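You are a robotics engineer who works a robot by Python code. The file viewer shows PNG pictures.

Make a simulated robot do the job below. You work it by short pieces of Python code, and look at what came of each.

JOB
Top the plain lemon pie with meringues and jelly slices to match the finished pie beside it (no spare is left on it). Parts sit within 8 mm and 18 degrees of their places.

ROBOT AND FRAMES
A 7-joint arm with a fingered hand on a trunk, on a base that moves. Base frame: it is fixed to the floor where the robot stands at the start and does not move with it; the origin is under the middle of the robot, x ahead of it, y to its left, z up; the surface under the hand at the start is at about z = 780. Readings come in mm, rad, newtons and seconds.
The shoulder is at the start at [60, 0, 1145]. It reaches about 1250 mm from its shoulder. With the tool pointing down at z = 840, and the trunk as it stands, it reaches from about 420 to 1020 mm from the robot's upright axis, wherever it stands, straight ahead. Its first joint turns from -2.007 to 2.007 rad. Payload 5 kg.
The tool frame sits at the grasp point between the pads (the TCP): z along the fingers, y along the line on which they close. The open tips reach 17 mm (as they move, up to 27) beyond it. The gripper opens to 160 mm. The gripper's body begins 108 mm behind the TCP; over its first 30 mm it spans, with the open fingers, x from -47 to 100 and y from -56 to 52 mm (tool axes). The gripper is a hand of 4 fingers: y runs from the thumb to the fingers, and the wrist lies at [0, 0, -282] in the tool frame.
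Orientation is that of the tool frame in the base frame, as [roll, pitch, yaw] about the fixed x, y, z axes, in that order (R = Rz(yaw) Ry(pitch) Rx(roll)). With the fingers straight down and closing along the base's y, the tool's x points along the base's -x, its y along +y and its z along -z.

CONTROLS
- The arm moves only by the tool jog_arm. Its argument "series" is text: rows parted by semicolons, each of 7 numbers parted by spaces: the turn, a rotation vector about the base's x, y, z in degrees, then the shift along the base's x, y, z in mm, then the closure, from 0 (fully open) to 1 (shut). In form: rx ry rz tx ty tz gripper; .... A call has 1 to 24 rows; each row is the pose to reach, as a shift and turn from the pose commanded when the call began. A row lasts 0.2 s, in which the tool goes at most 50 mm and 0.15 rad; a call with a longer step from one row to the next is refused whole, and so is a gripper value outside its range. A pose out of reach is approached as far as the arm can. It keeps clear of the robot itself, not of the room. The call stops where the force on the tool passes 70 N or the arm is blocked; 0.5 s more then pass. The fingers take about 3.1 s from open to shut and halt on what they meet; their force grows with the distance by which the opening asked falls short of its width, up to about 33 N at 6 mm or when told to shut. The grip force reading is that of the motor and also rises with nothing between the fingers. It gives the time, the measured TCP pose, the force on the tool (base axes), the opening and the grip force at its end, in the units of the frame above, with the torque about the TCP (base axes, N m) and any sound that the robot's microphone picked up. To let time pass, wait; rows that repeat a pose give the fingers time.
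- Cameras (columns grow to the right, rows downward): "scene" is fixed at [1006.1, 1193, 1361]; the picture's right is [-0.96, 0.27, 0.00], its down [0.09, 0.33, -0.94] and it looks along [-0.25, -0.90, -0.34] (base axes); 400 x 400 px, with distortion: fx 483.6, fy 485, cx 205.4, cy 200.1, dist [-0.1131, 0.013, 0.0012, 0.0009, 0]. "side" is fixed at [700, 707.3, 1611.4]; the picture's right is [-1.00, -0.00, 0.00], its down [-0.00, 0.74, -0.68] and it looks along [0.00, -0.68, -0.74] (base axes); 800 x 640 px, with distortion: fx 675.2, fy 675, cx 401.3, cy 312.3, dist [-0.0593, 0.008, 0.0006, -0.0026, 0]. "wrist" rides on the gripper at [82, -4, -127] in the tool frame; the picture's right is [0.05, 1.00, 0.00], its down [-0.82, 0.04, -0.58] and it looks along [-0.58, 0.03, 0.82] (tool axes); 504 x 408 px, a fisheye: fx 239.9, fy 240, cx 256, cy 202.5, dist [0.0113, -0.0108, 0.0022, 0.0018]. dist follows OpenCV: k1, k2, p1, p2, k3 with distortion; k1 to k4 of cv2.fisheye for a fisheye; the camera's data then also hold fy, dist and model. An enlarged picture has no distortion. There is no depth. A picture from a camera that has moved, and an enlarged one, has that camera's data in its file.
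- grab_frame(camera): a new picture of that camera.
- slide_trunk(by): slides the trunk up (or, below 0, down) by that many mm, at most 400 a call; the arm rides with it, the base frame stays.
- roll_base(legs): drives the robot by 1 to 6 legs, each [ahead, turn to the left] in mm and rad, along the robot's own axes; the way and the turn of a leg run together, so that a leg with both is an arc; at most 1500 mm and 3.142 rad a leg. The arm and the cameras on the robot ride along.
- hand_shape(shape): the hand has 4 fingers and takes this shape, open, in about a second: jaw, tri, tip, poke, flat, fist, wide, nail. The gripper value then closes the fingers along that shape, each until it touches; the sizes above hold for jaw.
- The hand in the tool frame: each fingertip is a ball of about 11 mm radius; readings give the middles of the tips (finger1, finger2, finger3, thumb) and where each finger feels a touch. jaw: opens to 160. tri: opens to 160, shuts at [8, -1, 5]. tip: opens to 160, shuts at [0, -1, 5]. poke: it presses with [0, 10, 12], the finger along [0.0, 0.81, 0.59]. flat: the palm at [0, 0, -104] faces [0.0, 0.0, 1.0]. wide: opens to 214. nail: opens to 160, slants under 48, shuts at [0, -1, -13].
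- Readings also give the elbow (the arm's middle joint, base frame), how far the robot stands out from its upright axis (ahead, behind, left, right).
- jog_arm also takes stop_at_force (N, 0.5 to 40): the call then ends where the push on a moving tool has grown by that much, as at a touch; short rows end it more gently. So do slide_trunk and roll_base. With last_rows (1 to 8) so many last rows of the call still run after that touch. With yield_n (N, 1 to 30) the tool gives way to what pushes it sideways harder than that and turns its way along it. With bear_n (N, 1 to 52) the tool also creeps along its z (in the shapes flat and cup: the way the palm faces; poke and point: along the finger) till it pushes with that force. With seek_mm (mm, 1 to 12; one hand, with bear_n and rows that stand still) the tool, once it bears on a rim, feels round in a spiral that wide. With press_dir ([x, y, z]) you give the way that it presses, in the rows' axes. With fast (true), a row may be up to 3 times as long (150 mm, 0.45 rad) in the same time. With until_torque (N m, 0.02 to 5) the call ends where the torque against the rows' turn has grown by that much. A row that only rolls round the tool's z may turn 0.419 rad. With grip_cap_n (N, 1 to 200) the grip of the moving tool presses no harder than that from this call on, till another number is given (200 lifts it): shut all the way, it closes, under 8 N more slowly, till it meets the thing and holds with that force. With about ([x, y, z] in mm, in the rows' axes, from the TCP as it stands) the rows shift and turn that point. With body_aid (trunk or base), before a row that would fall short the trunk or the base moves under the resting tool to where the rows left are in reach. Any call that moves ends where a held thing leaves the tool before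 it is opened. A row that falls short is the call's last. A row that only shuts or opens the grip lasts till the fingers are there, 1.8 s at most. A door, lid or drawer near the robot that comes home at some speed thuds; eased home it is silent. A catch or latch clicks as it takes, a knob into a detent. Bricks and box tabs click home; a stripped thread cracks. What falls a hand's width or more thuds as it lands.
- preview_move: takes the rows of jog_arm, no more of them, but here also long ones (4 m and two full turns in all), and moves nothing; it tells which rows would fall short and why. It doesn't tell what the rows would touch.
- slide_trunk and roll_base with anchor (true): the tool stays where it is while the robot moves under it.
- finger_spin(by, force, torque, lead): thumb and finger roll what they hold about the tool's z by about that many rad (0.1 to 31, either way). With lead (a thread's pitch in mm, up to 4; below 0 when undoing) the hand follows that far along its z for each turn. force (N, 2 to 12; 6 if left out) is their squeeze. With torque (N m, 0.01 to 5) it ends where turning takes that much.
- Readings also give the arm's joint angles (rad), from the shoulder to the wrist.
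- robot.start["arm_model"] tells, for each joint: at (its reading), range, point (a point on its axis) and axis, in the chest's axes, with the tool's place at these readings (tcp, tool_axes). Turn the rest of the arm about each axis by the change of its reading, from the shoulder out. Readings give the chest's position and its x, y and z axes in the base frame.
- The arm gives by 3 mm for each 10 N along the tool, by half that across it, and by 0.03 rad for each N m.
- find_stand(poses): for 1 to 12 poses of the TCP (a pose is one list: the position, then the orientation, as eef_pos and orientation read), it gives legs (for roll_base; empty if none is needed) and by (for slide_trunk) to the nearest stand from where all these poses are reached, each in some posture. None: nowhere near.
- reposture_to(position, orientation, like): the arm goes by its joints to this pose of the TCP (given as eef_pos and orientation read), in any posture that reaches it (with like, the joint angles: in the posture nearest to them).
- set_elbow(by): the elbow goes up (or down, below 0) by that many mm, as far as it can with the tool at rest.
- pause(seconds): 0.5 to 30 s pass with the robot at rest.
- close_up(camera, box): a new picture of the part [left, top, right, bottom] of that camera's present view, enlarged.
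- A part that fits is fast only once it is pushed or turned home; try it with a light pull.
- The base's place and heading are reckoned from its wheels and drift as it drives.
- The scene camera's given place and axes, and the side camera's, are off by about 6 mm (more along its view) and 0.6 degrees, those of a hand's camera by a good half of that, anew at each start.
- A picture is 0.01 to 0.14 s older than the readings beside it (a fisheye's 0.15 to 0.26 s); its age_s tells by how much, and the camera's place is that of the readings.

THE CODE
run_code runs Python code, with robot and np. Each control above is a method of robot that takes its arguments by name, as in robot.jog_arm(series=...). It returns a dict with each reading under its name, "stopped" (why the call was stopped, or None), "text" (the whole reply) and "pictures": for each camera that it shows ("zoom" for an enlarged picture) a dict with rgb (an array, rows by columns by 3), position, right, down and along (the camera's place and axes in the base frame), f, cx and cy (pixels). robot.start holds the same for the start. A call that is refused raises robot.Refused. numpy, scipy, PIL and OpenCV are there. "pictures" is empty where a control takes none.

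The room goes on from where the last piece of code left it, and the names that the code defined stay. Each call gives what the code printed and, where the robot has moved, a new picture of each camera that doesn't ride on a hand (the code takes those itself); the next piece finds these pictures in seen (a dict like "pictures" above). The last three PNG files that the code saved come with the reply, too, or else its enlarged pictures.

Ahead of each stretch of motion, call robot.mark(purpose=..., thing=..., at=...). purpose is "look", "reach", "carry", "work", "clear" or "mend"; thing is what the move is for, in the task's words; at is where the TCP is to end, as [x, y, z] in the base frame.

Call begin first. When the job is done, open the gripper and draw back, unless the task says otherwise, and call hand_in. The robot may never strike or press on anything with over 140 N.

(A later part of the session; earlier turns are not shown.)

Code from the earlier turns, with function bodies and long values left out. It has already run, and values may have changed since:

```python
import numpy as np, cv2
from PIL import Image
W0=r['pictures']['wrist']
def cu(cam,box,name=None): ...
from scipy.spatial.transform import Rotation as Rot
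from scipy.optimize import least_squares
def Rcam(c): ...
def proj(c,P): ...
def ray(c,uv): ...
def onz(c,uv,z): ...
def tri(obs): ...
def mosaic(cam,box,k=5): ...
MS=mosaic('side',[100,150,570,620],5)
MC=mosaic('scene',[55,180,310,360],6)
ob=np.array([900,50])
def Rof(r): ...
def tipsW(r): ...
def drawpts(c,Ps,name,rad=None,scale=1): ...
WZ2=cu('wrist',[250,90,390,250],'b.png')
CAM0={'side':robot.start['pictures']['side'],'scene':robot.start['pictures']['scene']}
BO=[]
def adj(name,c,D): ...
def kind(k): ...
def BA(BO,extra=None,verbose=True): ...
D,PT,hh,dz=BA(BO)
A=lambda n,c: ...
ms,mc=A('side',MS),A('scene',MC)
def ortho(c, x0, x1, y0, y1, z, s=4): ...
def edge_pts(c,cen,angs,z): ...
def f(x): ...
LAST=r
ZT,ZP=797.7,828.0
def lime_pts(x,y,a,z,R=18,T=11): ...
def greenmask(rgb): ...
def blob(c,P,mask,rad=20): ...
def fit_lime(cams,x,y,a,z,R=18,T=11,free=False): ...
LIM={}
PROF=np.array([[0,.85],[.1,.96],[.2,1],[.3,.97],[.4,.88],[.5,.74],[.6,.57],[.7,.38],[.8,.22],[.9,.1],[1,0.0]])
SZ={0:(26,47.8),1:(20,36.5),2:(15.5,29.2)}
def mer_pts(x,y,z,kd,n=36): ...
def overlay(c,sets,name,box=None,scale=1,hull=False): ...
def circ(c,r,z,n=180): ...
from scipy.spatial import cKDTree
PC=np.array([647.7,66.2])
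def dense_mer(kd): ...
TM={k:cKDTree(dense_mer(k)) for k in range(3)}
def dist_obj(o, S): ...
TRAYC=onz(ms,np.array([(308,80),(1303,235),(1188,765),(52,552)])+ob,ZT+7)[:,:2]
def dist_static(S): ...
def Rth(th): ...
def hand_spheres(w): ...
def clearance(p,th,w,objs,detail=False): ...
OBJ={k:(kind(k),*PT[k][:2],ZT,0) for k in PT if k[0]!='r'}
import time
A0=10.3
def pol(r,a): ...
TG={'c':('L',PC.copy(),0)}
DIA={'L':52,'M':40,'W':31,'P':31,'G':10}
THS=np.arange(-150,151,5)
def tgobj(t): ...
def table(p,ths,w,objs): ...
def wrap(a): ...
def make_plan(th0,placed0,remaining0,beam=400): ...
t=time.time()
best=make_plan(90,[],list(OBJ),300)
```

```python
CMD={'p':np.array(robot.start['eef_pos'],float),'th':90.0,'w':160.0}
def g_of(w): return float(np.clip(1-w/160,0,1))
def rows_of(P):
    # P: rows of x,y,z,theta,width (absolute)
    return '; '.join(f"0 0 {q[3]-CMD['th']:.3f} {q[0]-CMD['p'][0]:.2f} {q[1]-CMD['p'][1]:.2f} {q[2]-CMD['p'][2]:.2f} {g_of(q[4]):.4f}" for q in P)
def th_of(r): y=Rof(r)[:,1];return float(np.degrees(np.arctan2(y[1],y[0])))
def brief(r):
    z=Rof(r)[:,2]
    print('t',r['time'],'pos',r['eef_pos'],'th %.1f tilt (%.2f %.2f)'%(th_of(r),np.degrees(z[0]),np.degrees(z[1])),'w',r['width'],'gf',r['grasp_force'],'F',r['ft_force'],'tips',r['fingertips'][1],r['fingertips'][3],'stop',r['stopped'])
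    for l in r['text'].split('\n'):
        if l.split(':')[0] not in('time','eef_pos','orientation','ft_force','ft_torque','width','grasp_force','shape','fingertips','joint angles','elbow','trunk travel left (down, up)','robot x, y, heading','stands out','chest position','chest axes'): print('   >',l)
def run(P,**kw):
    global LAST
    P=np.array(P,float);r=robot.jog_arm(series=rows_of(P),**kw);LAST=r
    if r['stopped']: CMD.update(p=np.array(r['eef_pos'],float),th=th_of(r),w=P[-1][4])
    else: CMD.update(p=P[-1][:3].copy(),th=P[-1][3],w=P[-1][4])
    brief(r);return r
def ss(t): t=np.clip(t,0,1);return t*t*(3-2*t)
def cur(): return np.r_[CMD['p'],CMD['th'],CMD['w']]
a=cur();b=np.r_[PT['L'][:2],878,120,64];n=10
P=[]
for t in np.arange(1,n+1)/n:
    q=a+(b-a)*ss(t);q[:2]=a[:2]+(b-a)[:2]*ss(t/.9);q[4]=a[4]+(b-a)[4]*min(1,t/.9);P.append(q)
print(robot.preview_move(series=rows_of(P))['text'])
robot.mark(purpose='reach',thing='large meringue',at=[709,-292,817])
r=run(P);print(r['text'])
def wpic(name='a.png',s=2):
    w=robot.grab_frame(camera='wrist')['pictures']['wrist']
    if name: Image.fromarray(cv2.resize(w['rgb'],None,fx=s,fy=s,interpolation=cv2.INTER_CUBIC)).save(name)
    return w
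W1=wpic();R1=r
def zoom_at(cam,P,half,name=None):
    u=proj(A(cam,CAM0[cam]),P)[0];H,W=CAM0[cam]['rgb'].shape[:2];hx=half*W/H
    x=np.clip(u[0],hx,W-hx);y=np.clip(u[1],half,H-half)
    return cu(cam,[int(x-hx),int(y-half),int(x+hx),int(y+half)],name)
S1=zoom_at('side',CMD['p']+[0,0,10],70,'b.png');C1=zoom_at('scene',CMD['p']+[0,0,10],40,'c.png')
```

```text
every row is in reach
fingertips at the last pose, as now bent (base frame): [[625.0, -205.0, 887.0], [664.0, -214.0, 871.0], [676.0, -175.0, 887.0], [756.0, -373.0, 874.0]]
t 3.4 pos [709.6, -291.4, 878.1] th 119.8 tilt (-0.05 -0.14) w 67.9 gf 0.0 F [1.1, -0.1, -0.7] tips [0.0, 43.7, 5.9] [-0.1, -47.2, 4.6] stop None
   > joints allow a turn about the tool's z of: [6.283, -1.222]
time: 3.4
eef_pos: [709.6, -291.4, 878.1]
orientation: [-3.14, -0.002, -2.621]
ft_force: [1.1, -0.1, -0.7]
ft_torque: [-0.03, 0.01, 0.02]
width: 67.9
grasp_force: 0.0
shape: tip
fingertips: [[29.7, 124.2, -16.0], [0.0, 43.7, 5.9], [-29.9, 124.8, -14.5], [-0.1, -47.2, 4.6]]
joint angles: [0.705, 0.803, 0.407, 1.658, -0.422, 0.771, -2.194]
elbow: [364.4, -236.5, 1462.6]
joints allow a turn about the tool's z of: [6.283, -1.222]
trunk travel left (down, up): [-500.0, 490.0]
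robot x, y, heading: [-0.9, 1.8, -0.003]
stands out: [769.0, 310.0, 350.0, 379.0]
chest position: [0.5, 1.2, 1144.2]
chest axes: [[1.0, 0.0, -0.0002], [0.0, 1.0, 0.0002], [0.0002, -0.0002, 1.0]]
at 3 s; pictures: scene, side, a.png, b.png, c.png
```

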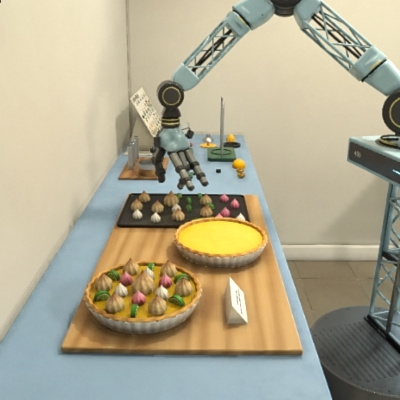

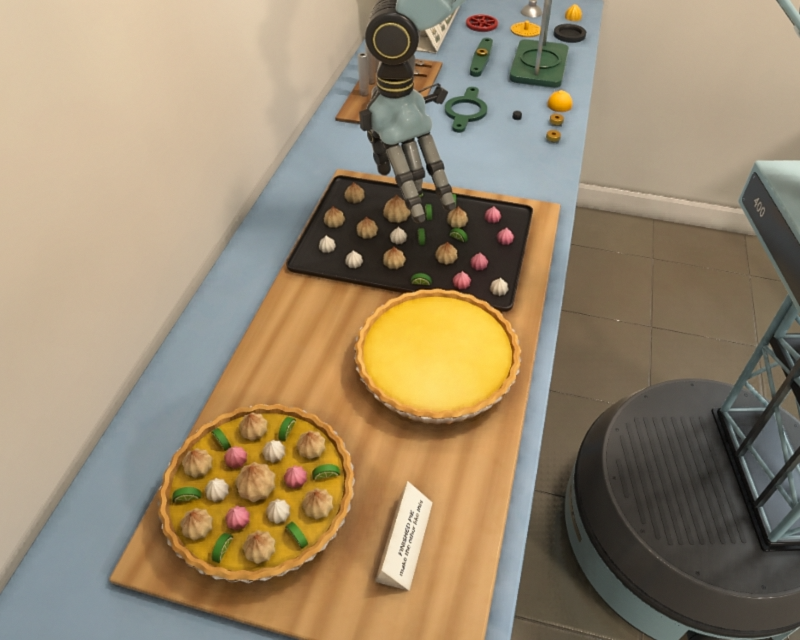

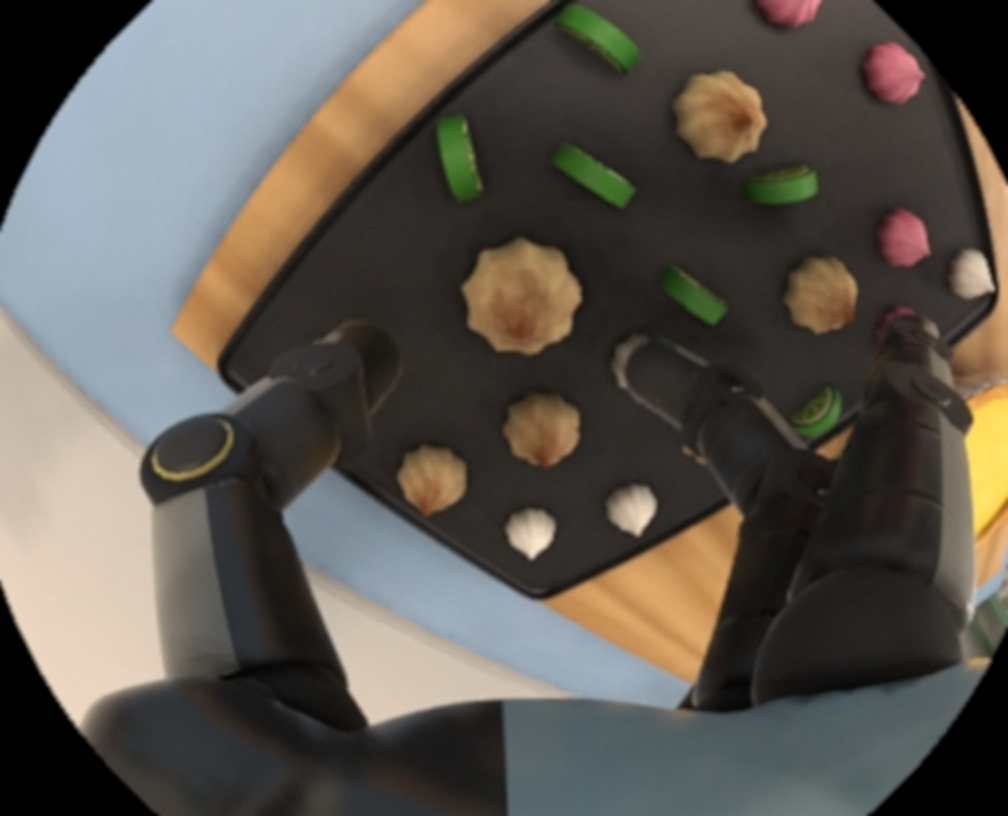

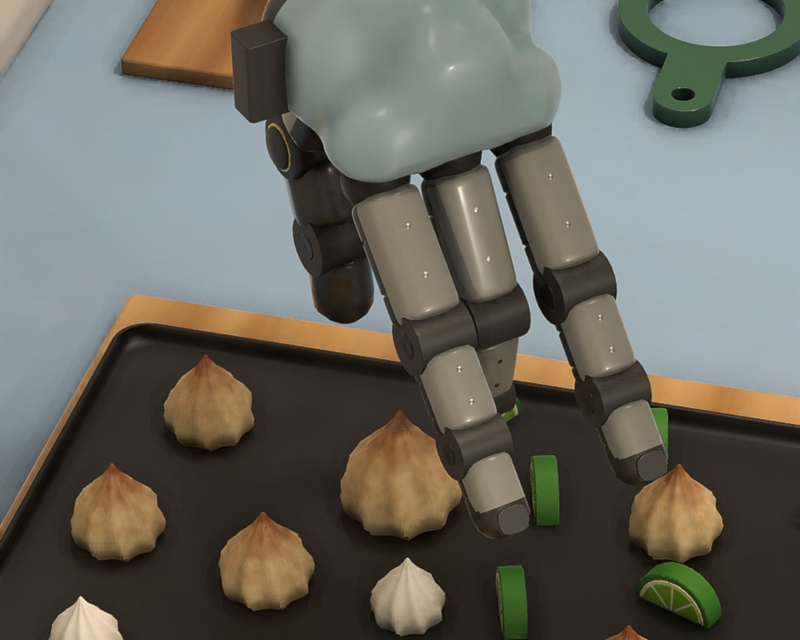

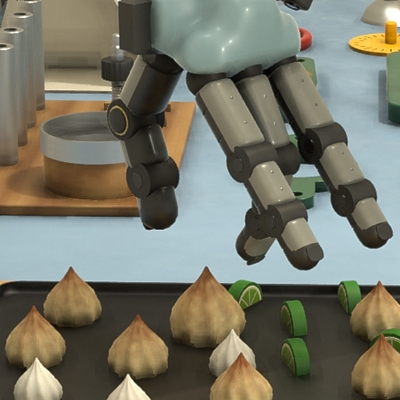

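```python
def tool2w(r,Q): return np.array(r['eef_pos'])+np.atleast_2d(Q)@Rof(r).T
def toolplane(c,r,x,y0=-110,y1=140,z0=-110,z1=30,s=5,name='a.png'):
    Y,Z=np.meshgrid(np.arange(y0,y1,1/s),np.arange(z0,z1,1/s))
    u=proj(c,tool2w(r,np.c_[np.full(Y.size,x),Y.ravel(),Z.ravel()])).astype(np.float32)
    im=cv2.remap(c['rgb'],u[:,0].reshape(Y.shape),u[:,1].reshape(Y.shape),cv2.INTER_CUBIC)
    im=(255*(im/255.)**.6).astype(np.uint8)
    for y in range(int(np.ceil(y0/20)*20),y1,20): cv2.line(im,((y-y0)*s,0),((y-y0)*s,im.shape[0]),(0,200,200),1);cv2.putText(im,str(y),((y-y0)*s+2,12),0,.45,(255,0,0),1)
    for z in range(int(np.ceil(z0/20)*20),z1,20): cv2.line(im,(0,(z-z0)*s),(im.shape[1],(z-z0)*s),(0,200,200),1);cv2.putText(im,str(z),(2,(z-z0)*s-2),0,.45,(255,0,0),1)
    for i in(1,3):
        t=r['fingertips'][i];cv2.circle(im,(int((t[1]-y0)*s),int((t[2]-z0)*s)),11*s,(255,0,0),1,cv2.LINE_AA)
    Image.fromarray(im).save(name)
WA=cu('wrist',[130,40,380,290]);print(WA['f'],WA['cx'],WA['cy'])
toolplane(A('wrist',W1),R1,0)
w1=A('wrist',W1)
overlay(w1,[mer_pts(*PT[k][:2],ZT,kind(k)) for k in PT if k[0]!='r']+[lime_pts(q[0],q[1],np.radians(q[2]),ZT,17.7,10) for q in LIM.values()]+[np.array([PT[k]]*3)+np.eye(3)*.4 for k in PT if k[0]!='r'],'b.png',[150,0,504,310],4,True)
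c=zoom_at('scene',CMD['p']+[-15,25,25],33)
drawpts(A('scene',c),tipsW(R1),'c.png',11,3);C1=c
```

```text
362.2 254.4 339.4
at 3 s; pictures: a.png, b.png, c.png
```

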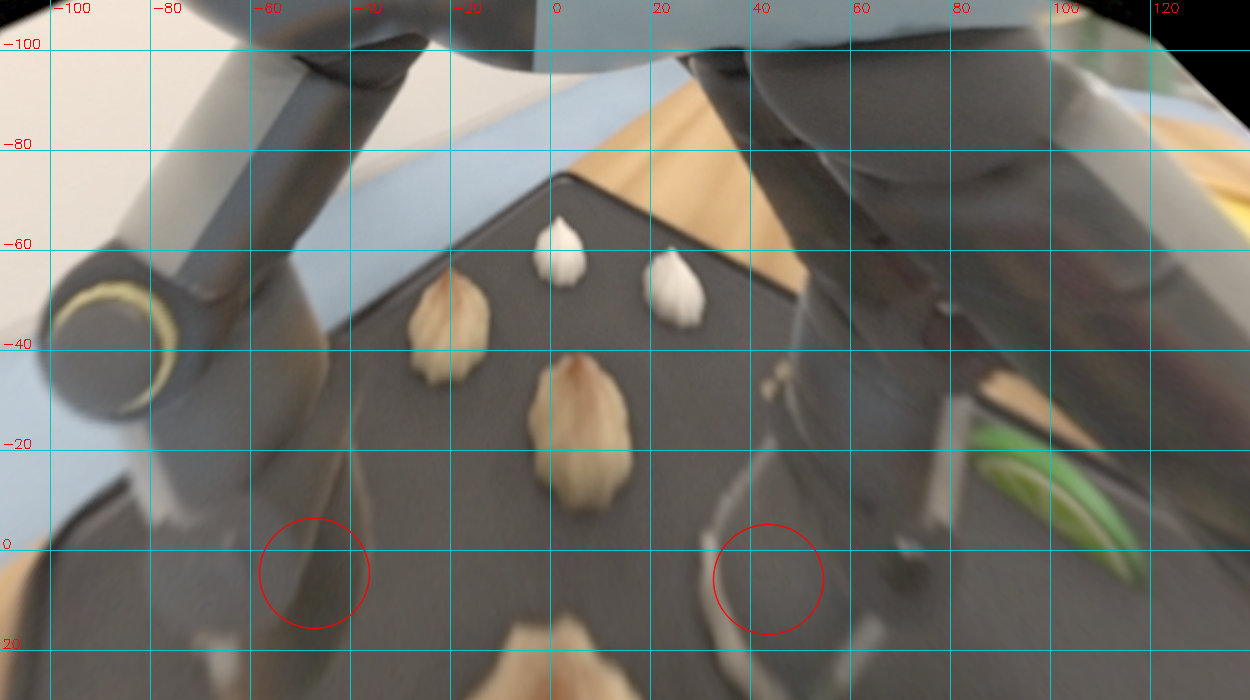

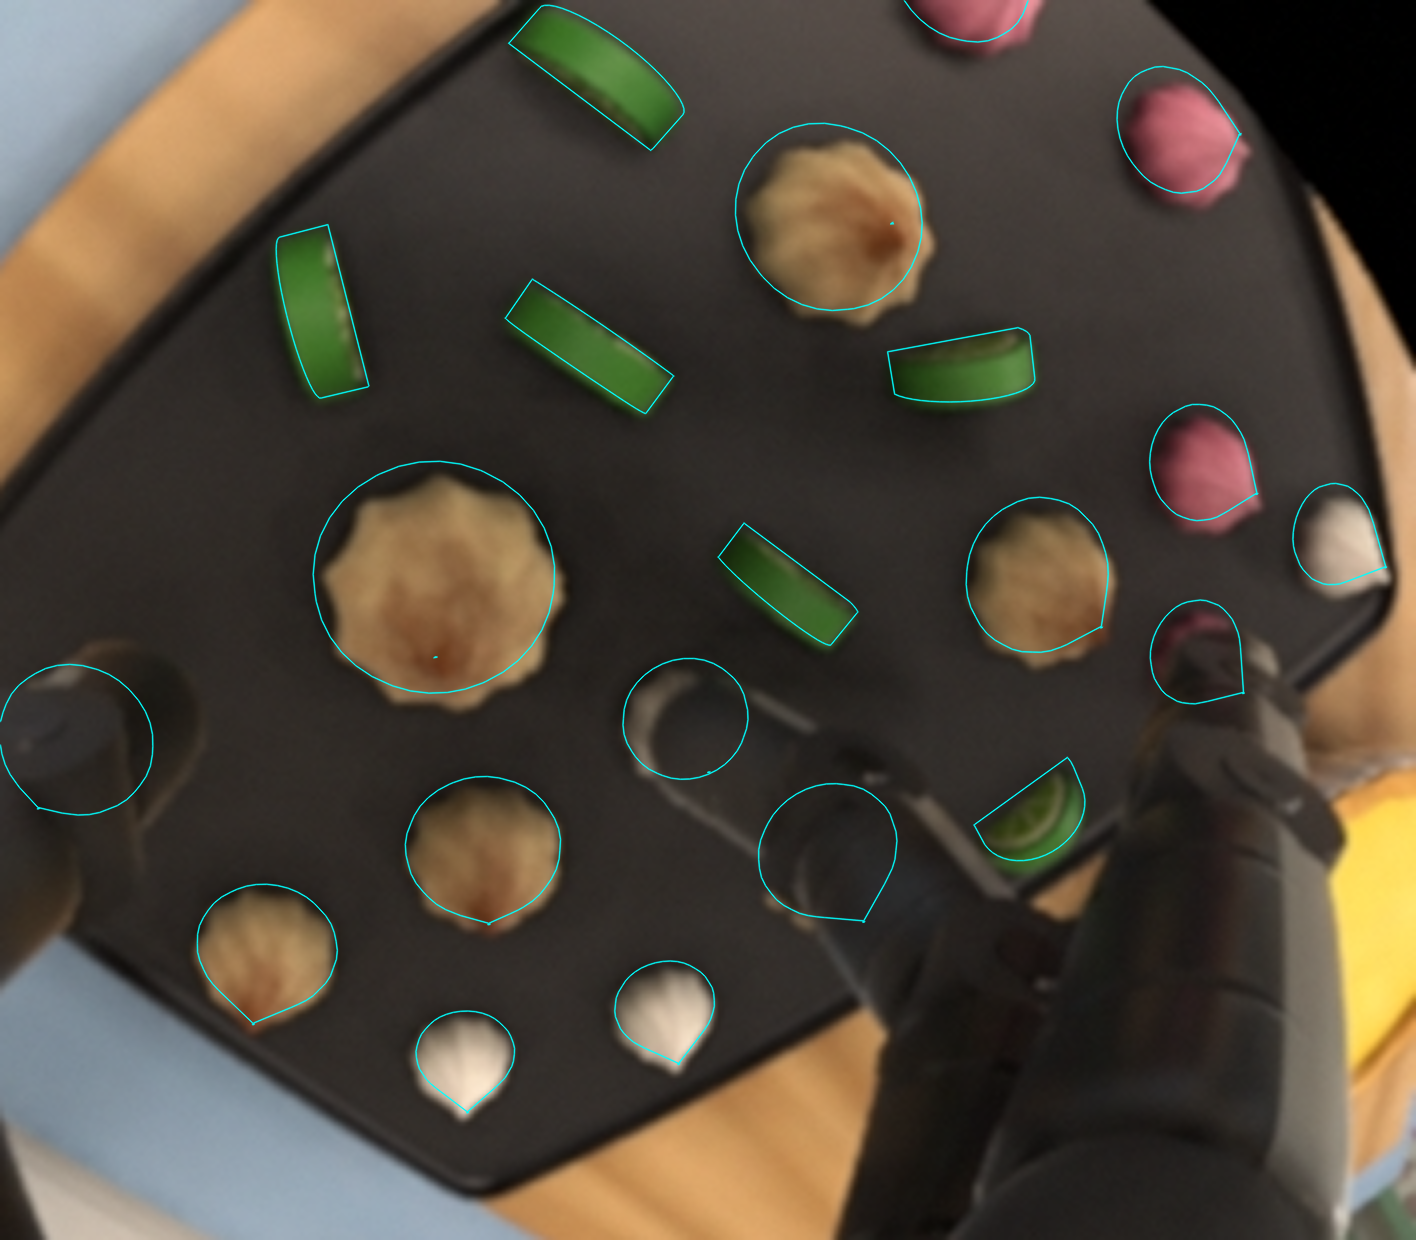

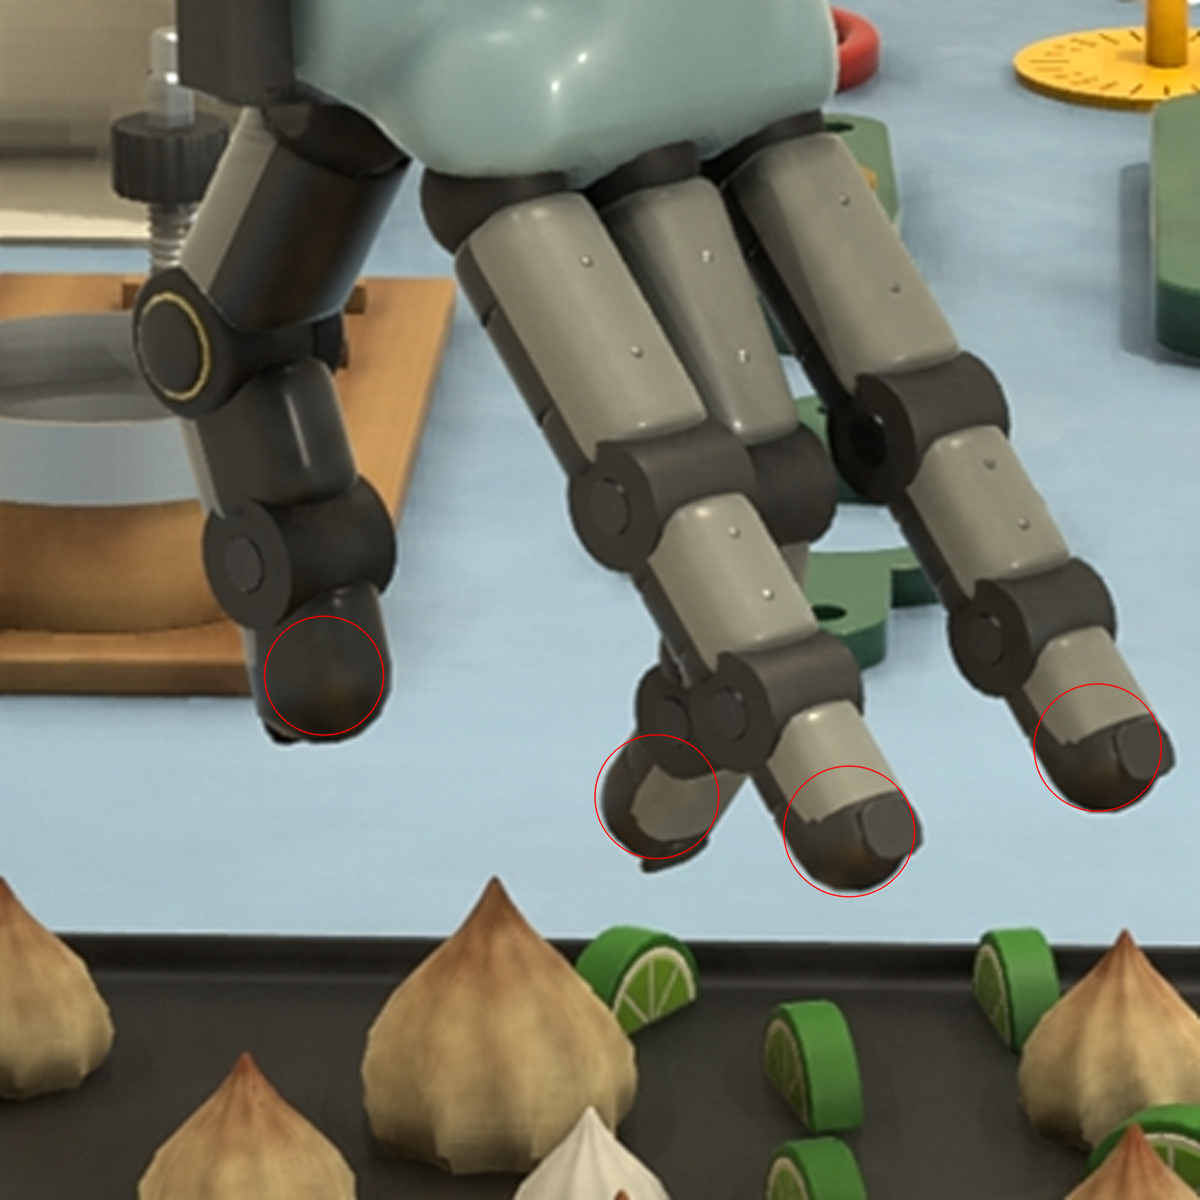

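```python
def hullc(u):
    h=cv2.convexHull(u.astype(np.float32));m=cv2.moments(h);return np.array([m['m10'],m['m01']])/m['m00'],m['m00'],h
def model_pts(o): return lime_pts(o[1],o[2],np.radians(o[4]),o[3],17.7,10) if o[0]=='G' else mer_pts(o[1],o[2],o[3],o[0])
def sil(c,o,name,dbg=None):
    # centroid of a part's silhouette on the dark tray
    u=proj(c,model_pts(o));cen,area,h=hullc(u);H,W=c['rgb'].shape[:2]
    if u.min()<3 or u[:,0].max()>W-4 or u[:,1].max()>H-4: return None
    im=cv2.GaussianBlur(c['rgb'],(0,0),.7).astype(float)
    s=im[...,1]-im[...,[0,2]].mean(2)*1.0 if o[0]=='G' else im[...,0]-.35*im[...,2]
    roi=np.zeros((H,W),np.uint8);cv2.fillConvexPoly(roi,h.astype(np.int32),1);k=int(np.sqrt(area)*.2)+2
    big=cv2.dilate(roi,np.ones((2*k+1,)*2,np.uint8));ring=(cv2.dilate(big,np.ones((5,5),np.uint8))-big)>0
    bg=np.median(s[ring]);fg=np.median(s[roi>0]);m=((s>bg+(fg-bg)*.3)&(big>0)).astype(np.uint8)
    n,lab,st,ce=cv2.connectedComponentsWithStats(m)
    if n<2: return None
    i=1+st[1:,4].argmax();yy,xx=np.nonzero(lab==i);c2,a2,h2=hullc(np.c_[xx,yy])
    if dbg is not None: cv2.polylines(dbg,[h2.astype(np.int32)],True,(0,255,255),1)
    return c2-cen,a2/area
def add_wrist(c0,keys,sig=1.0,dbgname=None):
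    c=A('wrist',c0);out=[];dbg=np.ascontiguousarray(c['rgb'].copy())
    for k in keys:
        o=OBJ[k];s=sil(c,o,k,dbg)
        if s is None or not .85<s[1]<1.2: print('skip',k,s);continue
        h=8 if o[0]=='G' else SZ[o[0]][1]*.28
        out.append(('wrist',c0,k,proj(c,[o[1],o[2],o[3]+h])[0]+s[0],sig,h));print(k,s[0].round(1),round(s[1],2),end=' | ')
    if dbgname: Image.fromarray(cv2.resize(dbg,None,fx=2,fy=2)).save(dbgname)
    return out
B2=[o+(None,) for o in BO if o[0]!='wrist']
B2+=add_wrist(W1,['L','M2','M3','M5','M6','W1','W2','P2','P3','G1','G2','G3','G4','G5'],.7,'a.png');print()
B2+=add_wrist(WZ2,['L','M1','M2','M3','M6','W1','W3','G1','G2','G3','G4','G5'],1.2,'b.png');print()
B2+=add_wrist(W0,['P1','P2','P3','P4','W4'],.7);print()
B2+=add_wrist(MS,[])
for k in LIM:
    o=OBJ[k];s=sil(ms,o,k);print(k,s);B2.append(('side',MS,k,proj(ms,[o[1],o[2],ZT+8])[0]+s[0],4,8))
T1=tipsW(R1)
for i,uv in ((0,(1103,745)),(2,(851,824)),(1,(665,797)),(3,(325,680))): B2.append(('scene',C1,T1[i],np.array(uv)/3,2,None))
XY={k:np.array(o[1:3]) for k,o in OBJ.items()};XY.update({k:PT[k][:2] for k in PT if k[0]=='r'})
GL={'zt':ZT,'zp':ZP,'h':np.array([47.8,36.5,29.2])}
def BA2(B,verbose=True):
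    names=sorted({o[2] for o in B if isinstance(o[2],str)});ix={k:i for i,k in enumerate(names)}
    grp={}
    for j,o in enumerate(B): grp.setdefault(id(o[1]),[]).append(j)
    def unpack(x): return {'side':x[:6],'scene':x[6:12],'wrist':x[12:18]},x[18],x[19],x[20:23],x[23:].reshape(-1,2)
    def res(x):
        D,zt,zp,h,xy=unpack(x);r=np.zeros((len(B),2))
        for js in grp.values():
            c=adj(B[js[0]][0],B[js[0]][1],D);P=[]
            for j in js:
                k=B[j][2]
                P.append(k if not isinstance(k,str) else [*xy[ix[k]],(zp if k[0]=='r' else zt)+(h[kind(k)] if B[j][5] is None else B[j][5])])
            r[js]=(proj(c,P)-np.array([B[j][3] for j in js]))/np.array([B[j][4] for j in js])[:,None]
        pr=[np.r_[D[n][:3]/(np.array([4,4,7])*s),D[n][3:]/(0.007*s)] for n,s in(('side',1),('scene',1),('wrist',.55))]
        return np.r_[r.ravel(),np.concatenate(pr),(h-[48,36.7,29.4])/.4]
    x0=np.r_[D['side'],D['scene'],D['wrist'],GL['zt'],GL['zp'],GL['h'],np.concatenate([XY[k] for k in names])]
    s=least_squares(res,x0,x_scale=np.r_[[1,1,1,.001,.001,.001]*3,np.ones(len(x0)-18)],loss='soft_l1',f_scale=2)
    Dn,zt,zp,h,xy=unpack(s.x);sd=np.sqrt(np.diag(np.linalg.inv(s.jac.T@s.jac)))
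    print('cost',round(s.cost,1),len(s.fun),{k:(v[:3].round(1),np.degrees(v[3:]).round(2)) for k,v in Dn.items()},'zt,zp',round(zt,1),round(zp,1),h.round(1),'sd',sd[18:20].round(1),sd[23:25].round(1))
    for o,e in zip(B,s.fun[:2*len(B)].reshape(-1,2)):
        if np.abs(e).max()>2: print('  big',o[0],o[2],(e*o[4]).round(1))
    return Dn,zt,zp,h,{k:xy[ix[k]] for k in names}
sol=BA2(B2)
for k,v in sol[4].items(): print(k,v.round(1),(v-XY[k]).round(1),end=' | ')
```

```text
L [2.4 4.5] 0.97 | M2 [-0.3  2.8] 0.98 | M3 [0.8 3.6] 0.97 | M5 [2.1 3.9] 0.97 | M6 [4.  3.6] 0.93 | W1 [-0.7  2.5] 1.02 | W2 [0.3 3.1] 0.97 | P2 [4.1 3.6] 0.93 | P3 [2.6 3.8] 0.94 | G1 [-0.8  0.9] 1.09 | G2 [-0.1  1.3] 1.17 | skip G3 None
G4 [-0.2  1.7] 1.15 | G5 [0.7 1.5] 1.08 | 
L [6.4 3.5] 0.95 | M1 [2.1 2.3] 0.96 | M2 [2.1 3. ] 0.96 | M3 [3.7 3.2] 0.94 | M6 [7.4 2.6] 0.93 | W1 [1.2 3.1] 0.94 | W3 [3.5 3.3] 0.91 | G1 [1.  0.9] 1.03 | G2 [0.8 1. ] 1.04 | G3 [1.7 0.7] 1.01 | G4 [0.6 1.6] 1.04 | G5 [1.4 1.4] 1.02 | 
P1 [2.5 0.2] 0.95 | P2 [2.3 0.5] 0.98 | P3 [1.8 0.8] 1.01 | P4 [1.3 2.1] 1.16 | W4 [1.7 1. ] 0.98 | 
G1 (array([ 1.11809141, -2.47203913]), 0.9951404198548919)
G2 (array([ 1.77970857, -3.22723184]), 0.9822765238390258)
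G3 (array([ 1.31978625, -4.08306377]), 1.0370841671275515)
G4 (array([ 2.03592345, -3.12809931]), 1.006619893417358)
G5 (array([ 1.27602729, -4.12857976]), 0.9928688467114377)
G6 (array([-1.39169072,  0.76119947]), 0.9729003992631238)
cost 21.8 227 {'side': (array([-4.2,  0.5, -5.3]), array([-0.13,  0.11,  0.52])), 'scene': (array([-0.1, -0.4,  0.4]), array([ 0.09, -0.1 , -0.77])), 'wrist': (array([-0.4,  0.1, 10.3]), array([-0.17, -0.07, -0.05]))} zt,zp 799.0 829.3 [48.2 36.7 29.2] sd [0.8 1.6] [0.7 1.2]
G1 [ 674.5 -340. ] [0.8 1.3] | G2 [ 650.9 -291. ] [1.  0.9] | G3 [ 603.  -322.1] [0.9 1.3] | G4 [ 666.6 -221.3] [1.  0.3] | G5 [ 599.5 -223. ] [1.4 0.5] | G6 [ 670.4 -106.6] [2.2 3.2] | L [ 710.9 -287.5] [1.6 4.3] | M1 [ 793.1 -341.5] [1.3 2.7] | M2 [ 828.  -269.7] [1.4 2.2] | M3 [ 765.9 -238.1] [1.5 3. ] | M4 [ 715.8 -157.4] [1.6 2.9] | M5 [ 623.7 -168.4] [1.7 3.3] | M6 [ 598.2 -266.2] [1.6 4.1] | P1 [ 531.2 -276.3] [1.6 3.8] | P2 [ 514.3 -214.8] [1.7 3.9] | P3 [ 567.3 -148.9] [1.7 3.4] | P4 [ 601.3 -102.9] [1.9 3.2] | W1 [ 836.5 -196.7] [1.5 1.8] | W2 [ 786.6 -156.3] [1.6 2.4] | W3 [ 708.3 -218.3] [1.6 2.8] | W4 [539.1 -87. ] [1.8 3.3] | rL [889.2 290.6] [2.1 2.1] | rMa [905.  205.6] [2.  1.8] | rMb [824.  234.9] [2.  2.1] | rMc [808.8 319.2] [2.1 2.1] | rMd [874.3 375.8] [2.2 2. ] | rMe [955.4 346.9] [2.3 1.7] | rMf [971.2 261.7] [2.2 1.6] | rPa [922.3 252.5] [2.2 1.7] | rPc [840.5 281.7] [2.1 1.9] | rPe [906.7 338.7] [2.3 1.8] | rWb [873.  244.2] [2.1 1.8] | rWd [857.6 329.8] [2.2 1.9] | rWf [939.2 300.5] [2.3 1.6] |
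at 3 s; pictures: a.png, b.png
```

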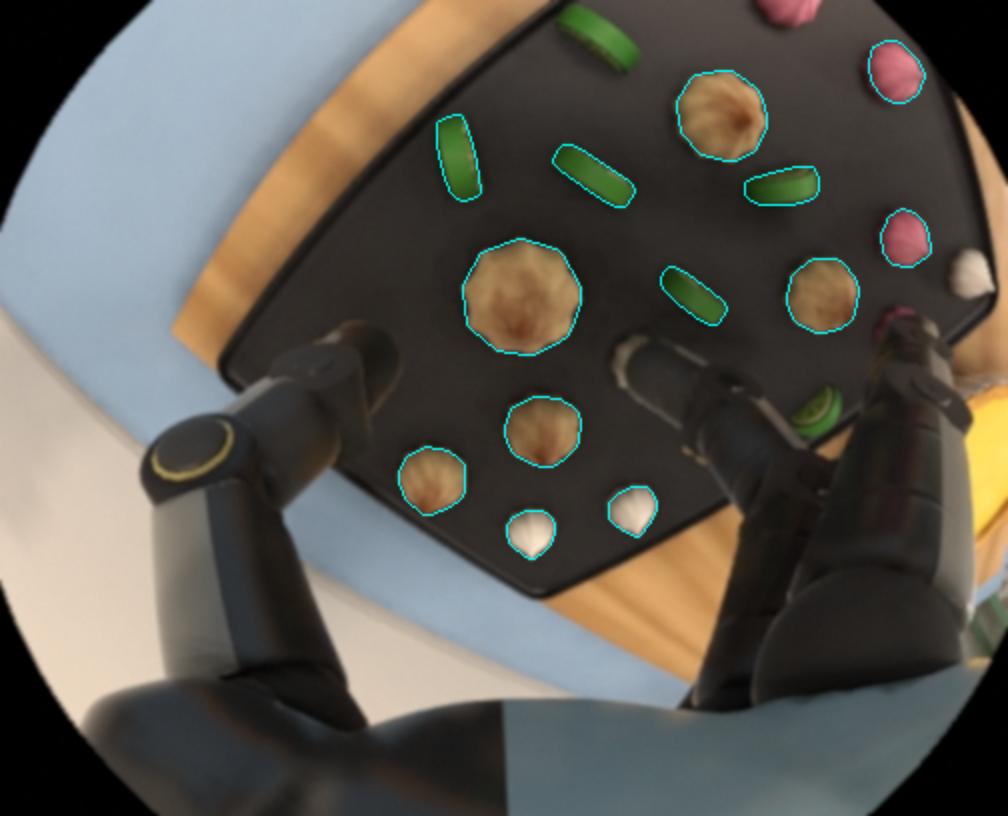

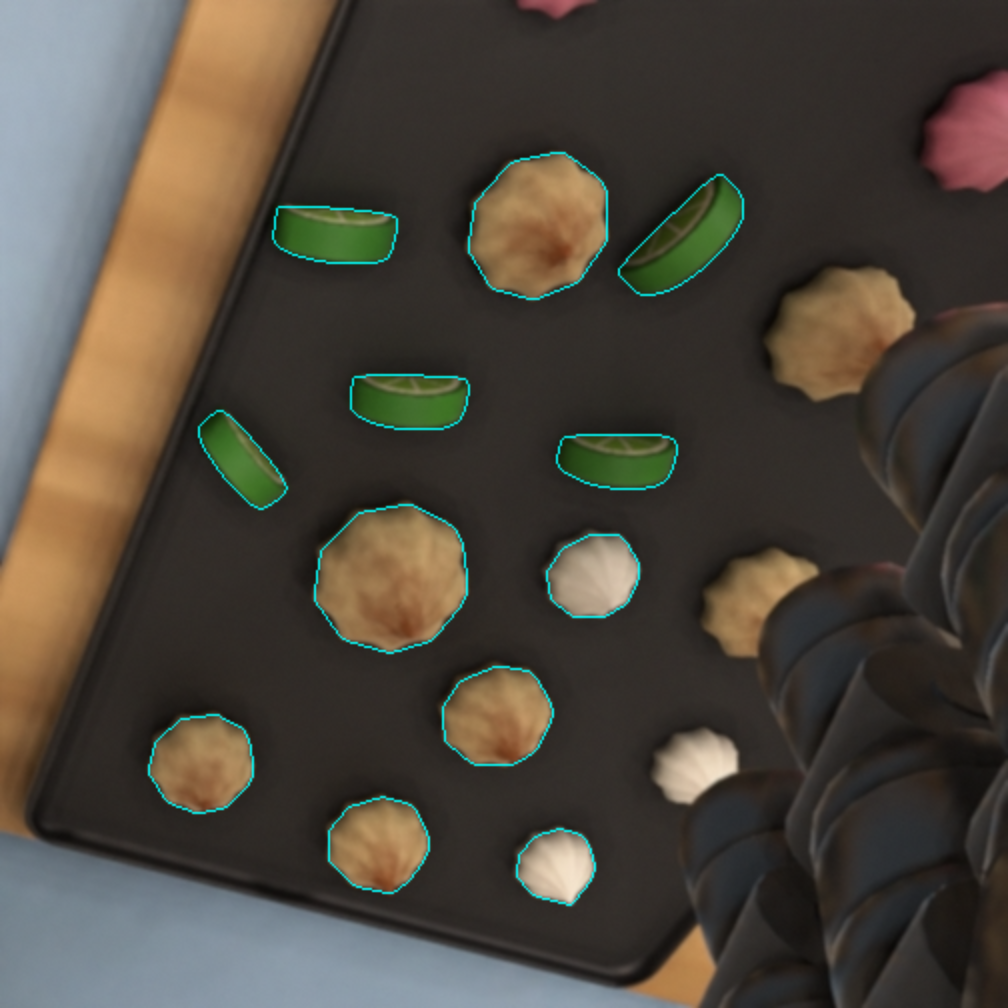

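```python
def accept(sol):
    global D,ZT,ZP,ms,mc
    D,ZT,ZP=sol[0],sol[1],sol[2];GL.update(zt=ZT,zp=ZP,h=sol[3]);XY.update(sol[4])
    for k in OBJ:
        if k in sol[4] and k not in globals().get('DONE',{}): OBJ[k]=(OBJ[k][0],*sol[4][k],ZT,OBJ[k][4])
    ms,mc=A('side',MS),A('scene',MC)
accept(sol)
S1=zoom_at('side',CMD['p']+[-25,30,5],53)
def sphere(P,r=11,n=400):
    i=np.arange(n)+.5;ph=np.arccos(1-2*i/n);t=np.pi*(1+5**.5)*i;return P+r*np.c_[np.cos(t)*np.sin(ph),np.sin(t)*np.sin(ph),np.cos(ph)]
def bright(c,g=.6): o=dict(c);o['rgb']=(255*(c['rgb']/255.)**g).astype(np.uint8);return o
overlay(bright(A('side',S1)),[sphere(p) for p in T1],'a.png',None,1.8,True);print(proj(A('side',S1),T1)*1.8)
overlay(bright(A('wrist',WA),.5),[sphere(p) for p in T1],'b.png',[40,150,504,420],3,True)
```

```text
[[1124.34787415  766.86166409]
 [ 701.94095235  664.77849924]
 [ 802.70859571  899.77323327]
 [ 432.76845045  376.6198512 ]]
at 3 s; pictures: a.png, b.png
```

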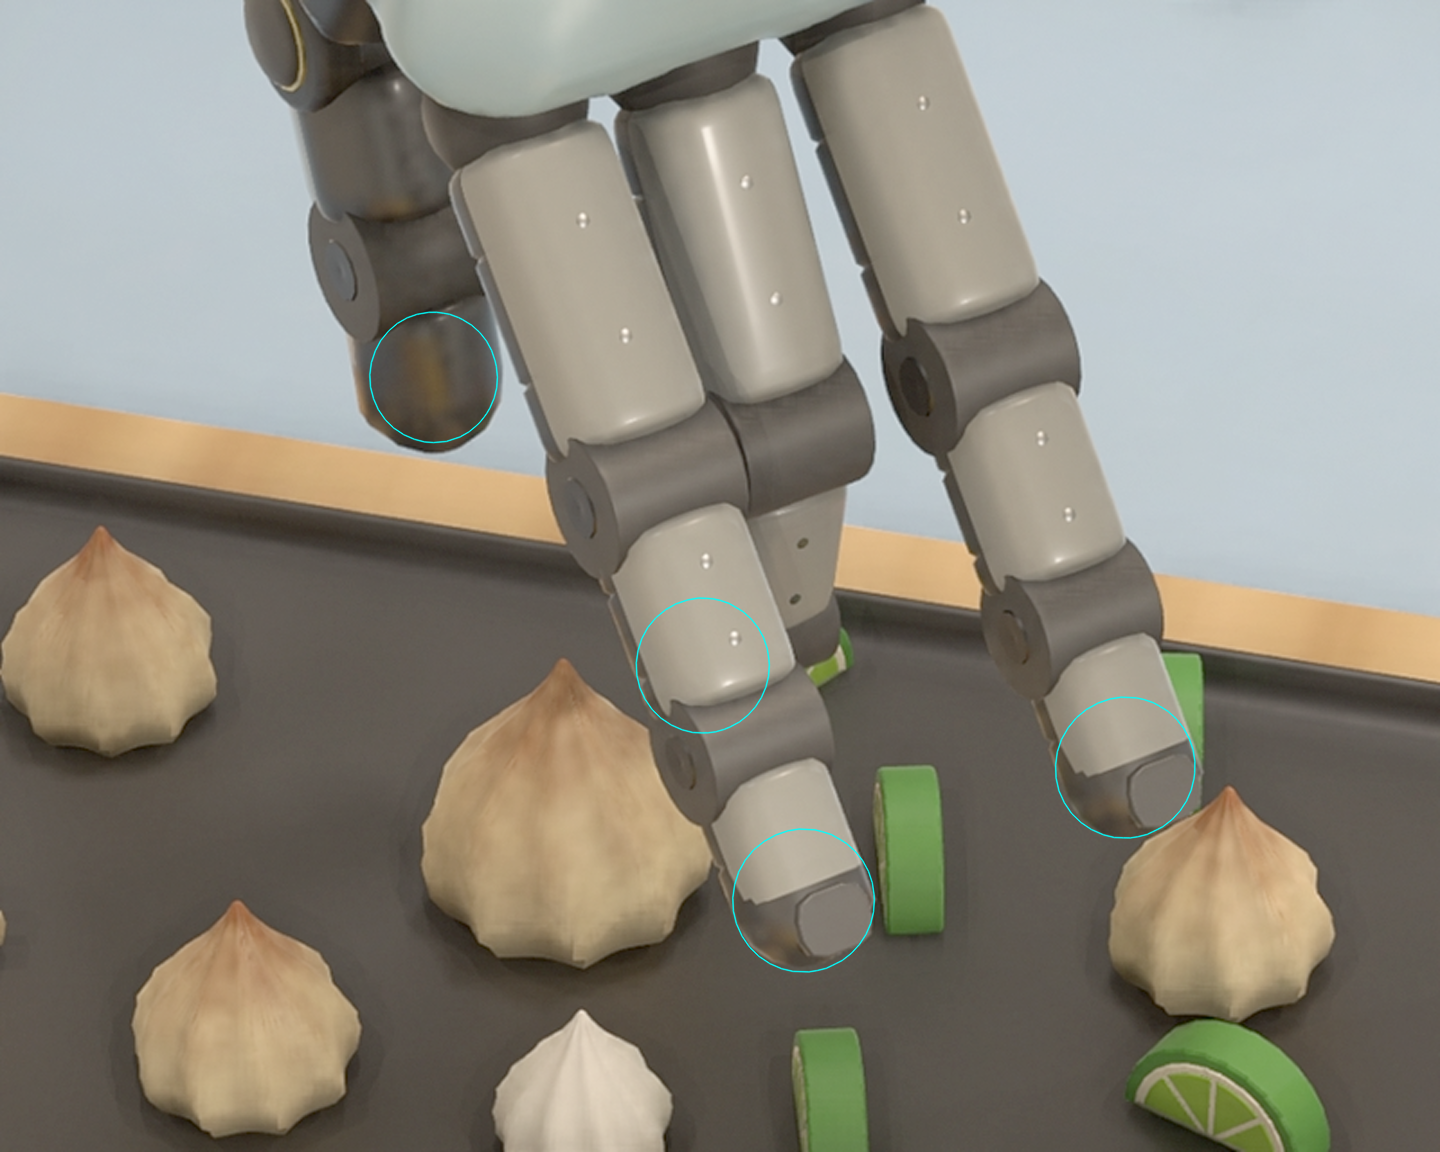

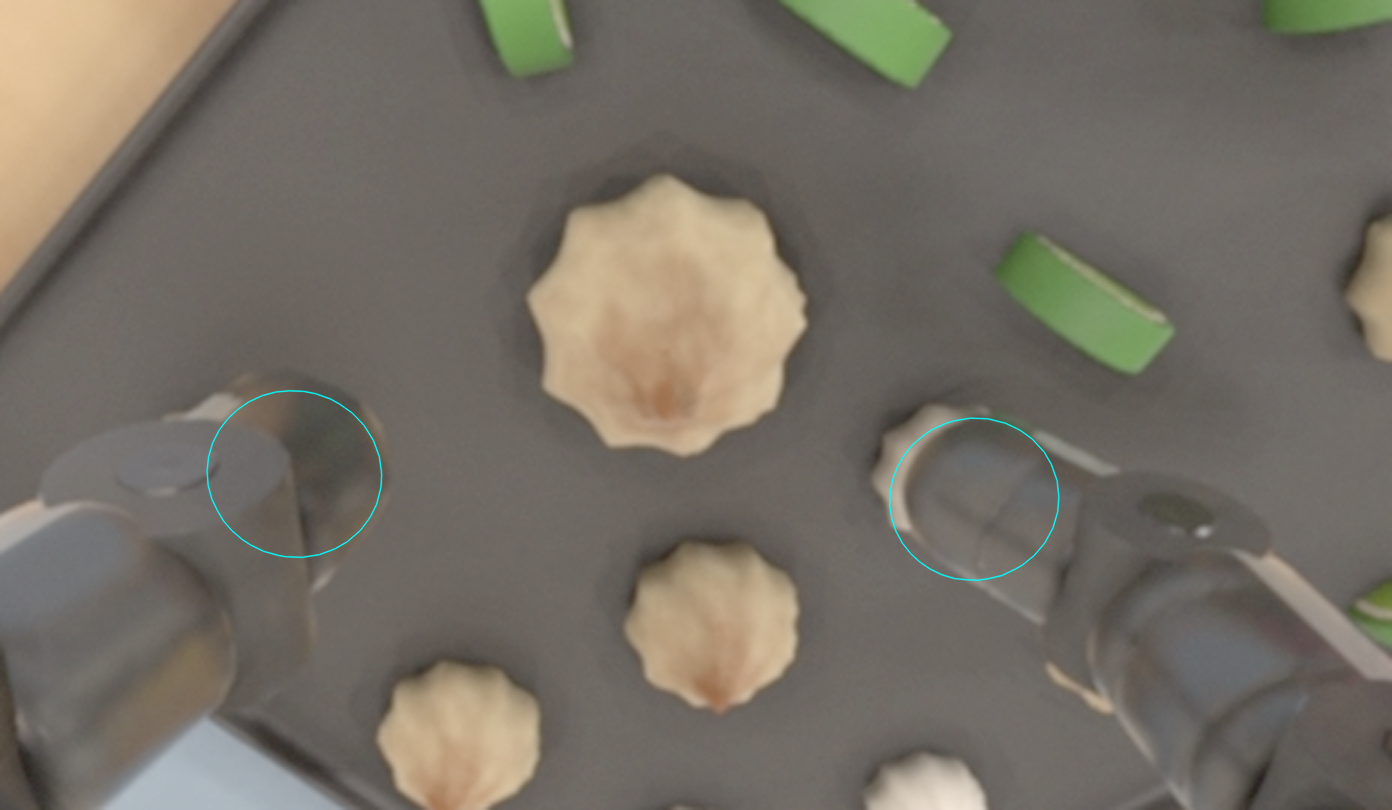

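```python
for i,uv in ((0,(1126,767)),(2,(801,897)),(3,(431,380))): B2.append(('side',S1,T1[i],np.array(uv)/1.8,2,None))
for i,uv in ((3,(292,468)),(1,(985,497))): B2.append(('wrist',WA,T1[i],np.array(uv)/3+[40,150],2.5,None))
sol=BA2(B2);accept(sol);print(XY['L'])
def on_tool_x(c,r,uv,x):
    R=Rof(r);o=(c['position']-r['eef_pos'])@R;d=ray(c,uv)[0]@R;return o+d*(x-o[0])/d[0]
print('finger hinge',on_tool_x(A('wrist',WA),R1,np.array((1178,513))/3+[40,150],13),'thumb hinge',on_tool_x(A('wrist',WA),R1,np.array((165,470))/3+[40,150],14))
def ydir(th): return np.array([np.cos(np.radians(th)),np.sin(np.radians(th))])
def xdir(th): return ydir(th+90)
a=cur();b=np.r_[XY['L']+1.25*ydir(120),ZT+20,120,64]
P=[]
for t in np.arange(1,6)/5:
    q=a+(b-a)*ss(t);q[:2]=a[:2]+(b-a)[:2]*ss(t/.5);P.append(q)
robot.mark(purpose='reach',thing='large meringue',at=list(b[:3]))
r=run(P)
W2=wpic(None);R2=r
WB=cu('wrist',[130,40,380,290]);overlay(bright(A('wrist',WB)),[sphere(p) for p in tipsW(r)]+[model_pts(OBJ['L'])],'a.png',None,2,True)
zoom_at('scene',CMD['p'],33,'b.png');
```

```text
cost 24.4 237 {'side': (array([-4.2,  1.5, -4.9]), array([-0.07,  0.1 ,  0.56])), 'scene': (array([-0.1, -0.3,  0.7]), array([ 0.09, -0.11, -0.75])), 'wrist': (array([-0.6,  0.2, 10.4]), array([-0.15, -0.05, -0.01]))} zt,zp 799.0 829.4 [48.2 36.7 29.2] sd [0.5 1.5] [0.6 0.7]
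[ 711.01068269 -287.62105382]
finger hinge [ 13.          58.17916156 -17.27006626] thumb hinge [ 14.         -53.02633277 -19.38243651]
t 4.9 pos [712.1, -287.5, 817.0] th 119.8 tilt (-0.05 -0.14) w 63.3 gf 0.1 F [0.4, -0.5, -0.1] tips [-0.1, 41.6, 6.5] [0.2, -43.9, 3.6] stop None
   > joints allow a turn about the tool's z of: [6.283, -1.222]
at 5 s; pictures: scene, side, a.png, b.png
```

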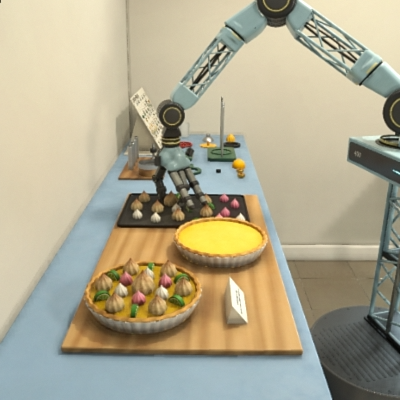

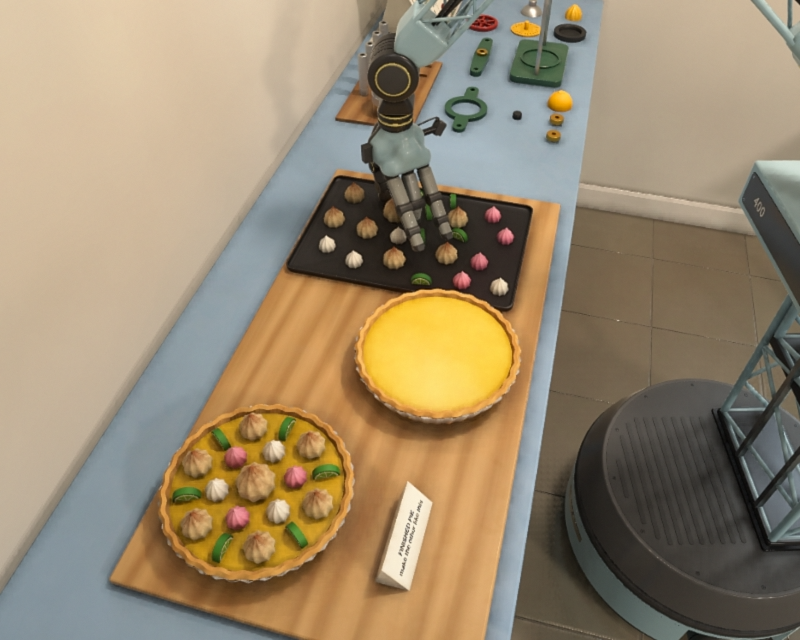

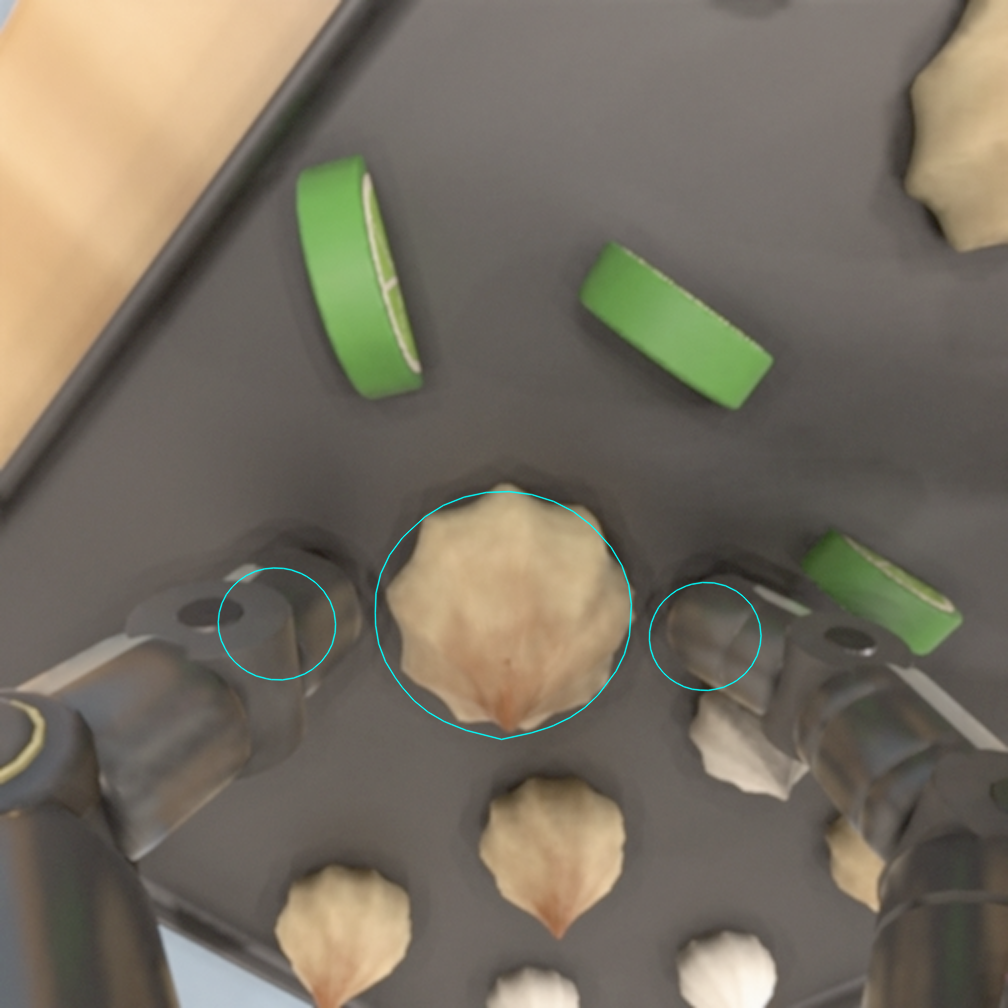

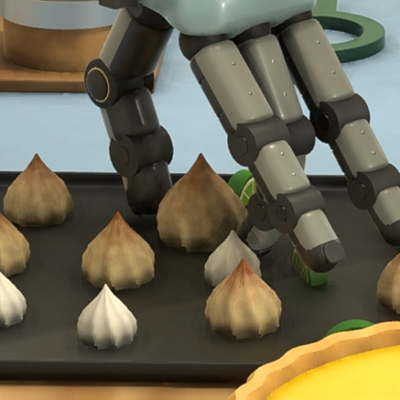

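```python
r=robot.grab_frame(camera='wrist');print(r['text'],r.keys())
def tool_from_cam(c):
    c0=robot.start['pictures']['wrist'];R0=Rof(robot.start)
    Rct=Rcam(c0)@R0;pc=(c0['position']-robot.start['eef_pos'])@R0
    R=Rcam(c).T@Rct;return c['position']-R@pc,R
for c in(W1,WA,W2,WB,r['pictures']['wrist']):
    p,R=tool_from_cam(c);print(p.round(1),np.degrees(R[:2,2]).round(2),np.degrees(np.arctan2(R[1,1],R[0,1])).round(2),c['age_s'])
print(CMD,R2['eef_pos'],R2['orientation'])
print(robot.preview_move(series=f"0 0 0 0 0 0 {g_of(64)}")['text'])
```

```text
taken dict_keys(['stopped', 'text', 'taken', 'pictures'])
[ 710.3 -290.6  879.2] [-0.07 -0.01] 119.85 0.167
[ 710.3 -290.6  879.2] [-0.07 -0.01] 119.85 0.167
[ 710.5 -284.7  817.3] [-0.05  0.04] 119.84 0.17
[ 710.5 -284.7  817.3] [-0.05  0.04] 119.84 0.17
[ 710.5 -284.7  817.3] [-0.05  0.04] 119.84 0.17
{'p': array([ 710.38568269, -286.53852207,  819.00591113]), 'th': np.float64(120.0), 'w': np.float64(64.0)} [712.1, -287.5, 817.0] [-3.14, -0.002, -2.621]
every row is in reach
fingertips at the last pose, as now bent (base frame): [[624.0, -196.0, 831.0], [690.0, -250.0, 813.0], [674.0, -164.0, 834.0], [733.0, -325.0, 815.0]]
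at 5 s; pictures: scene, side
```

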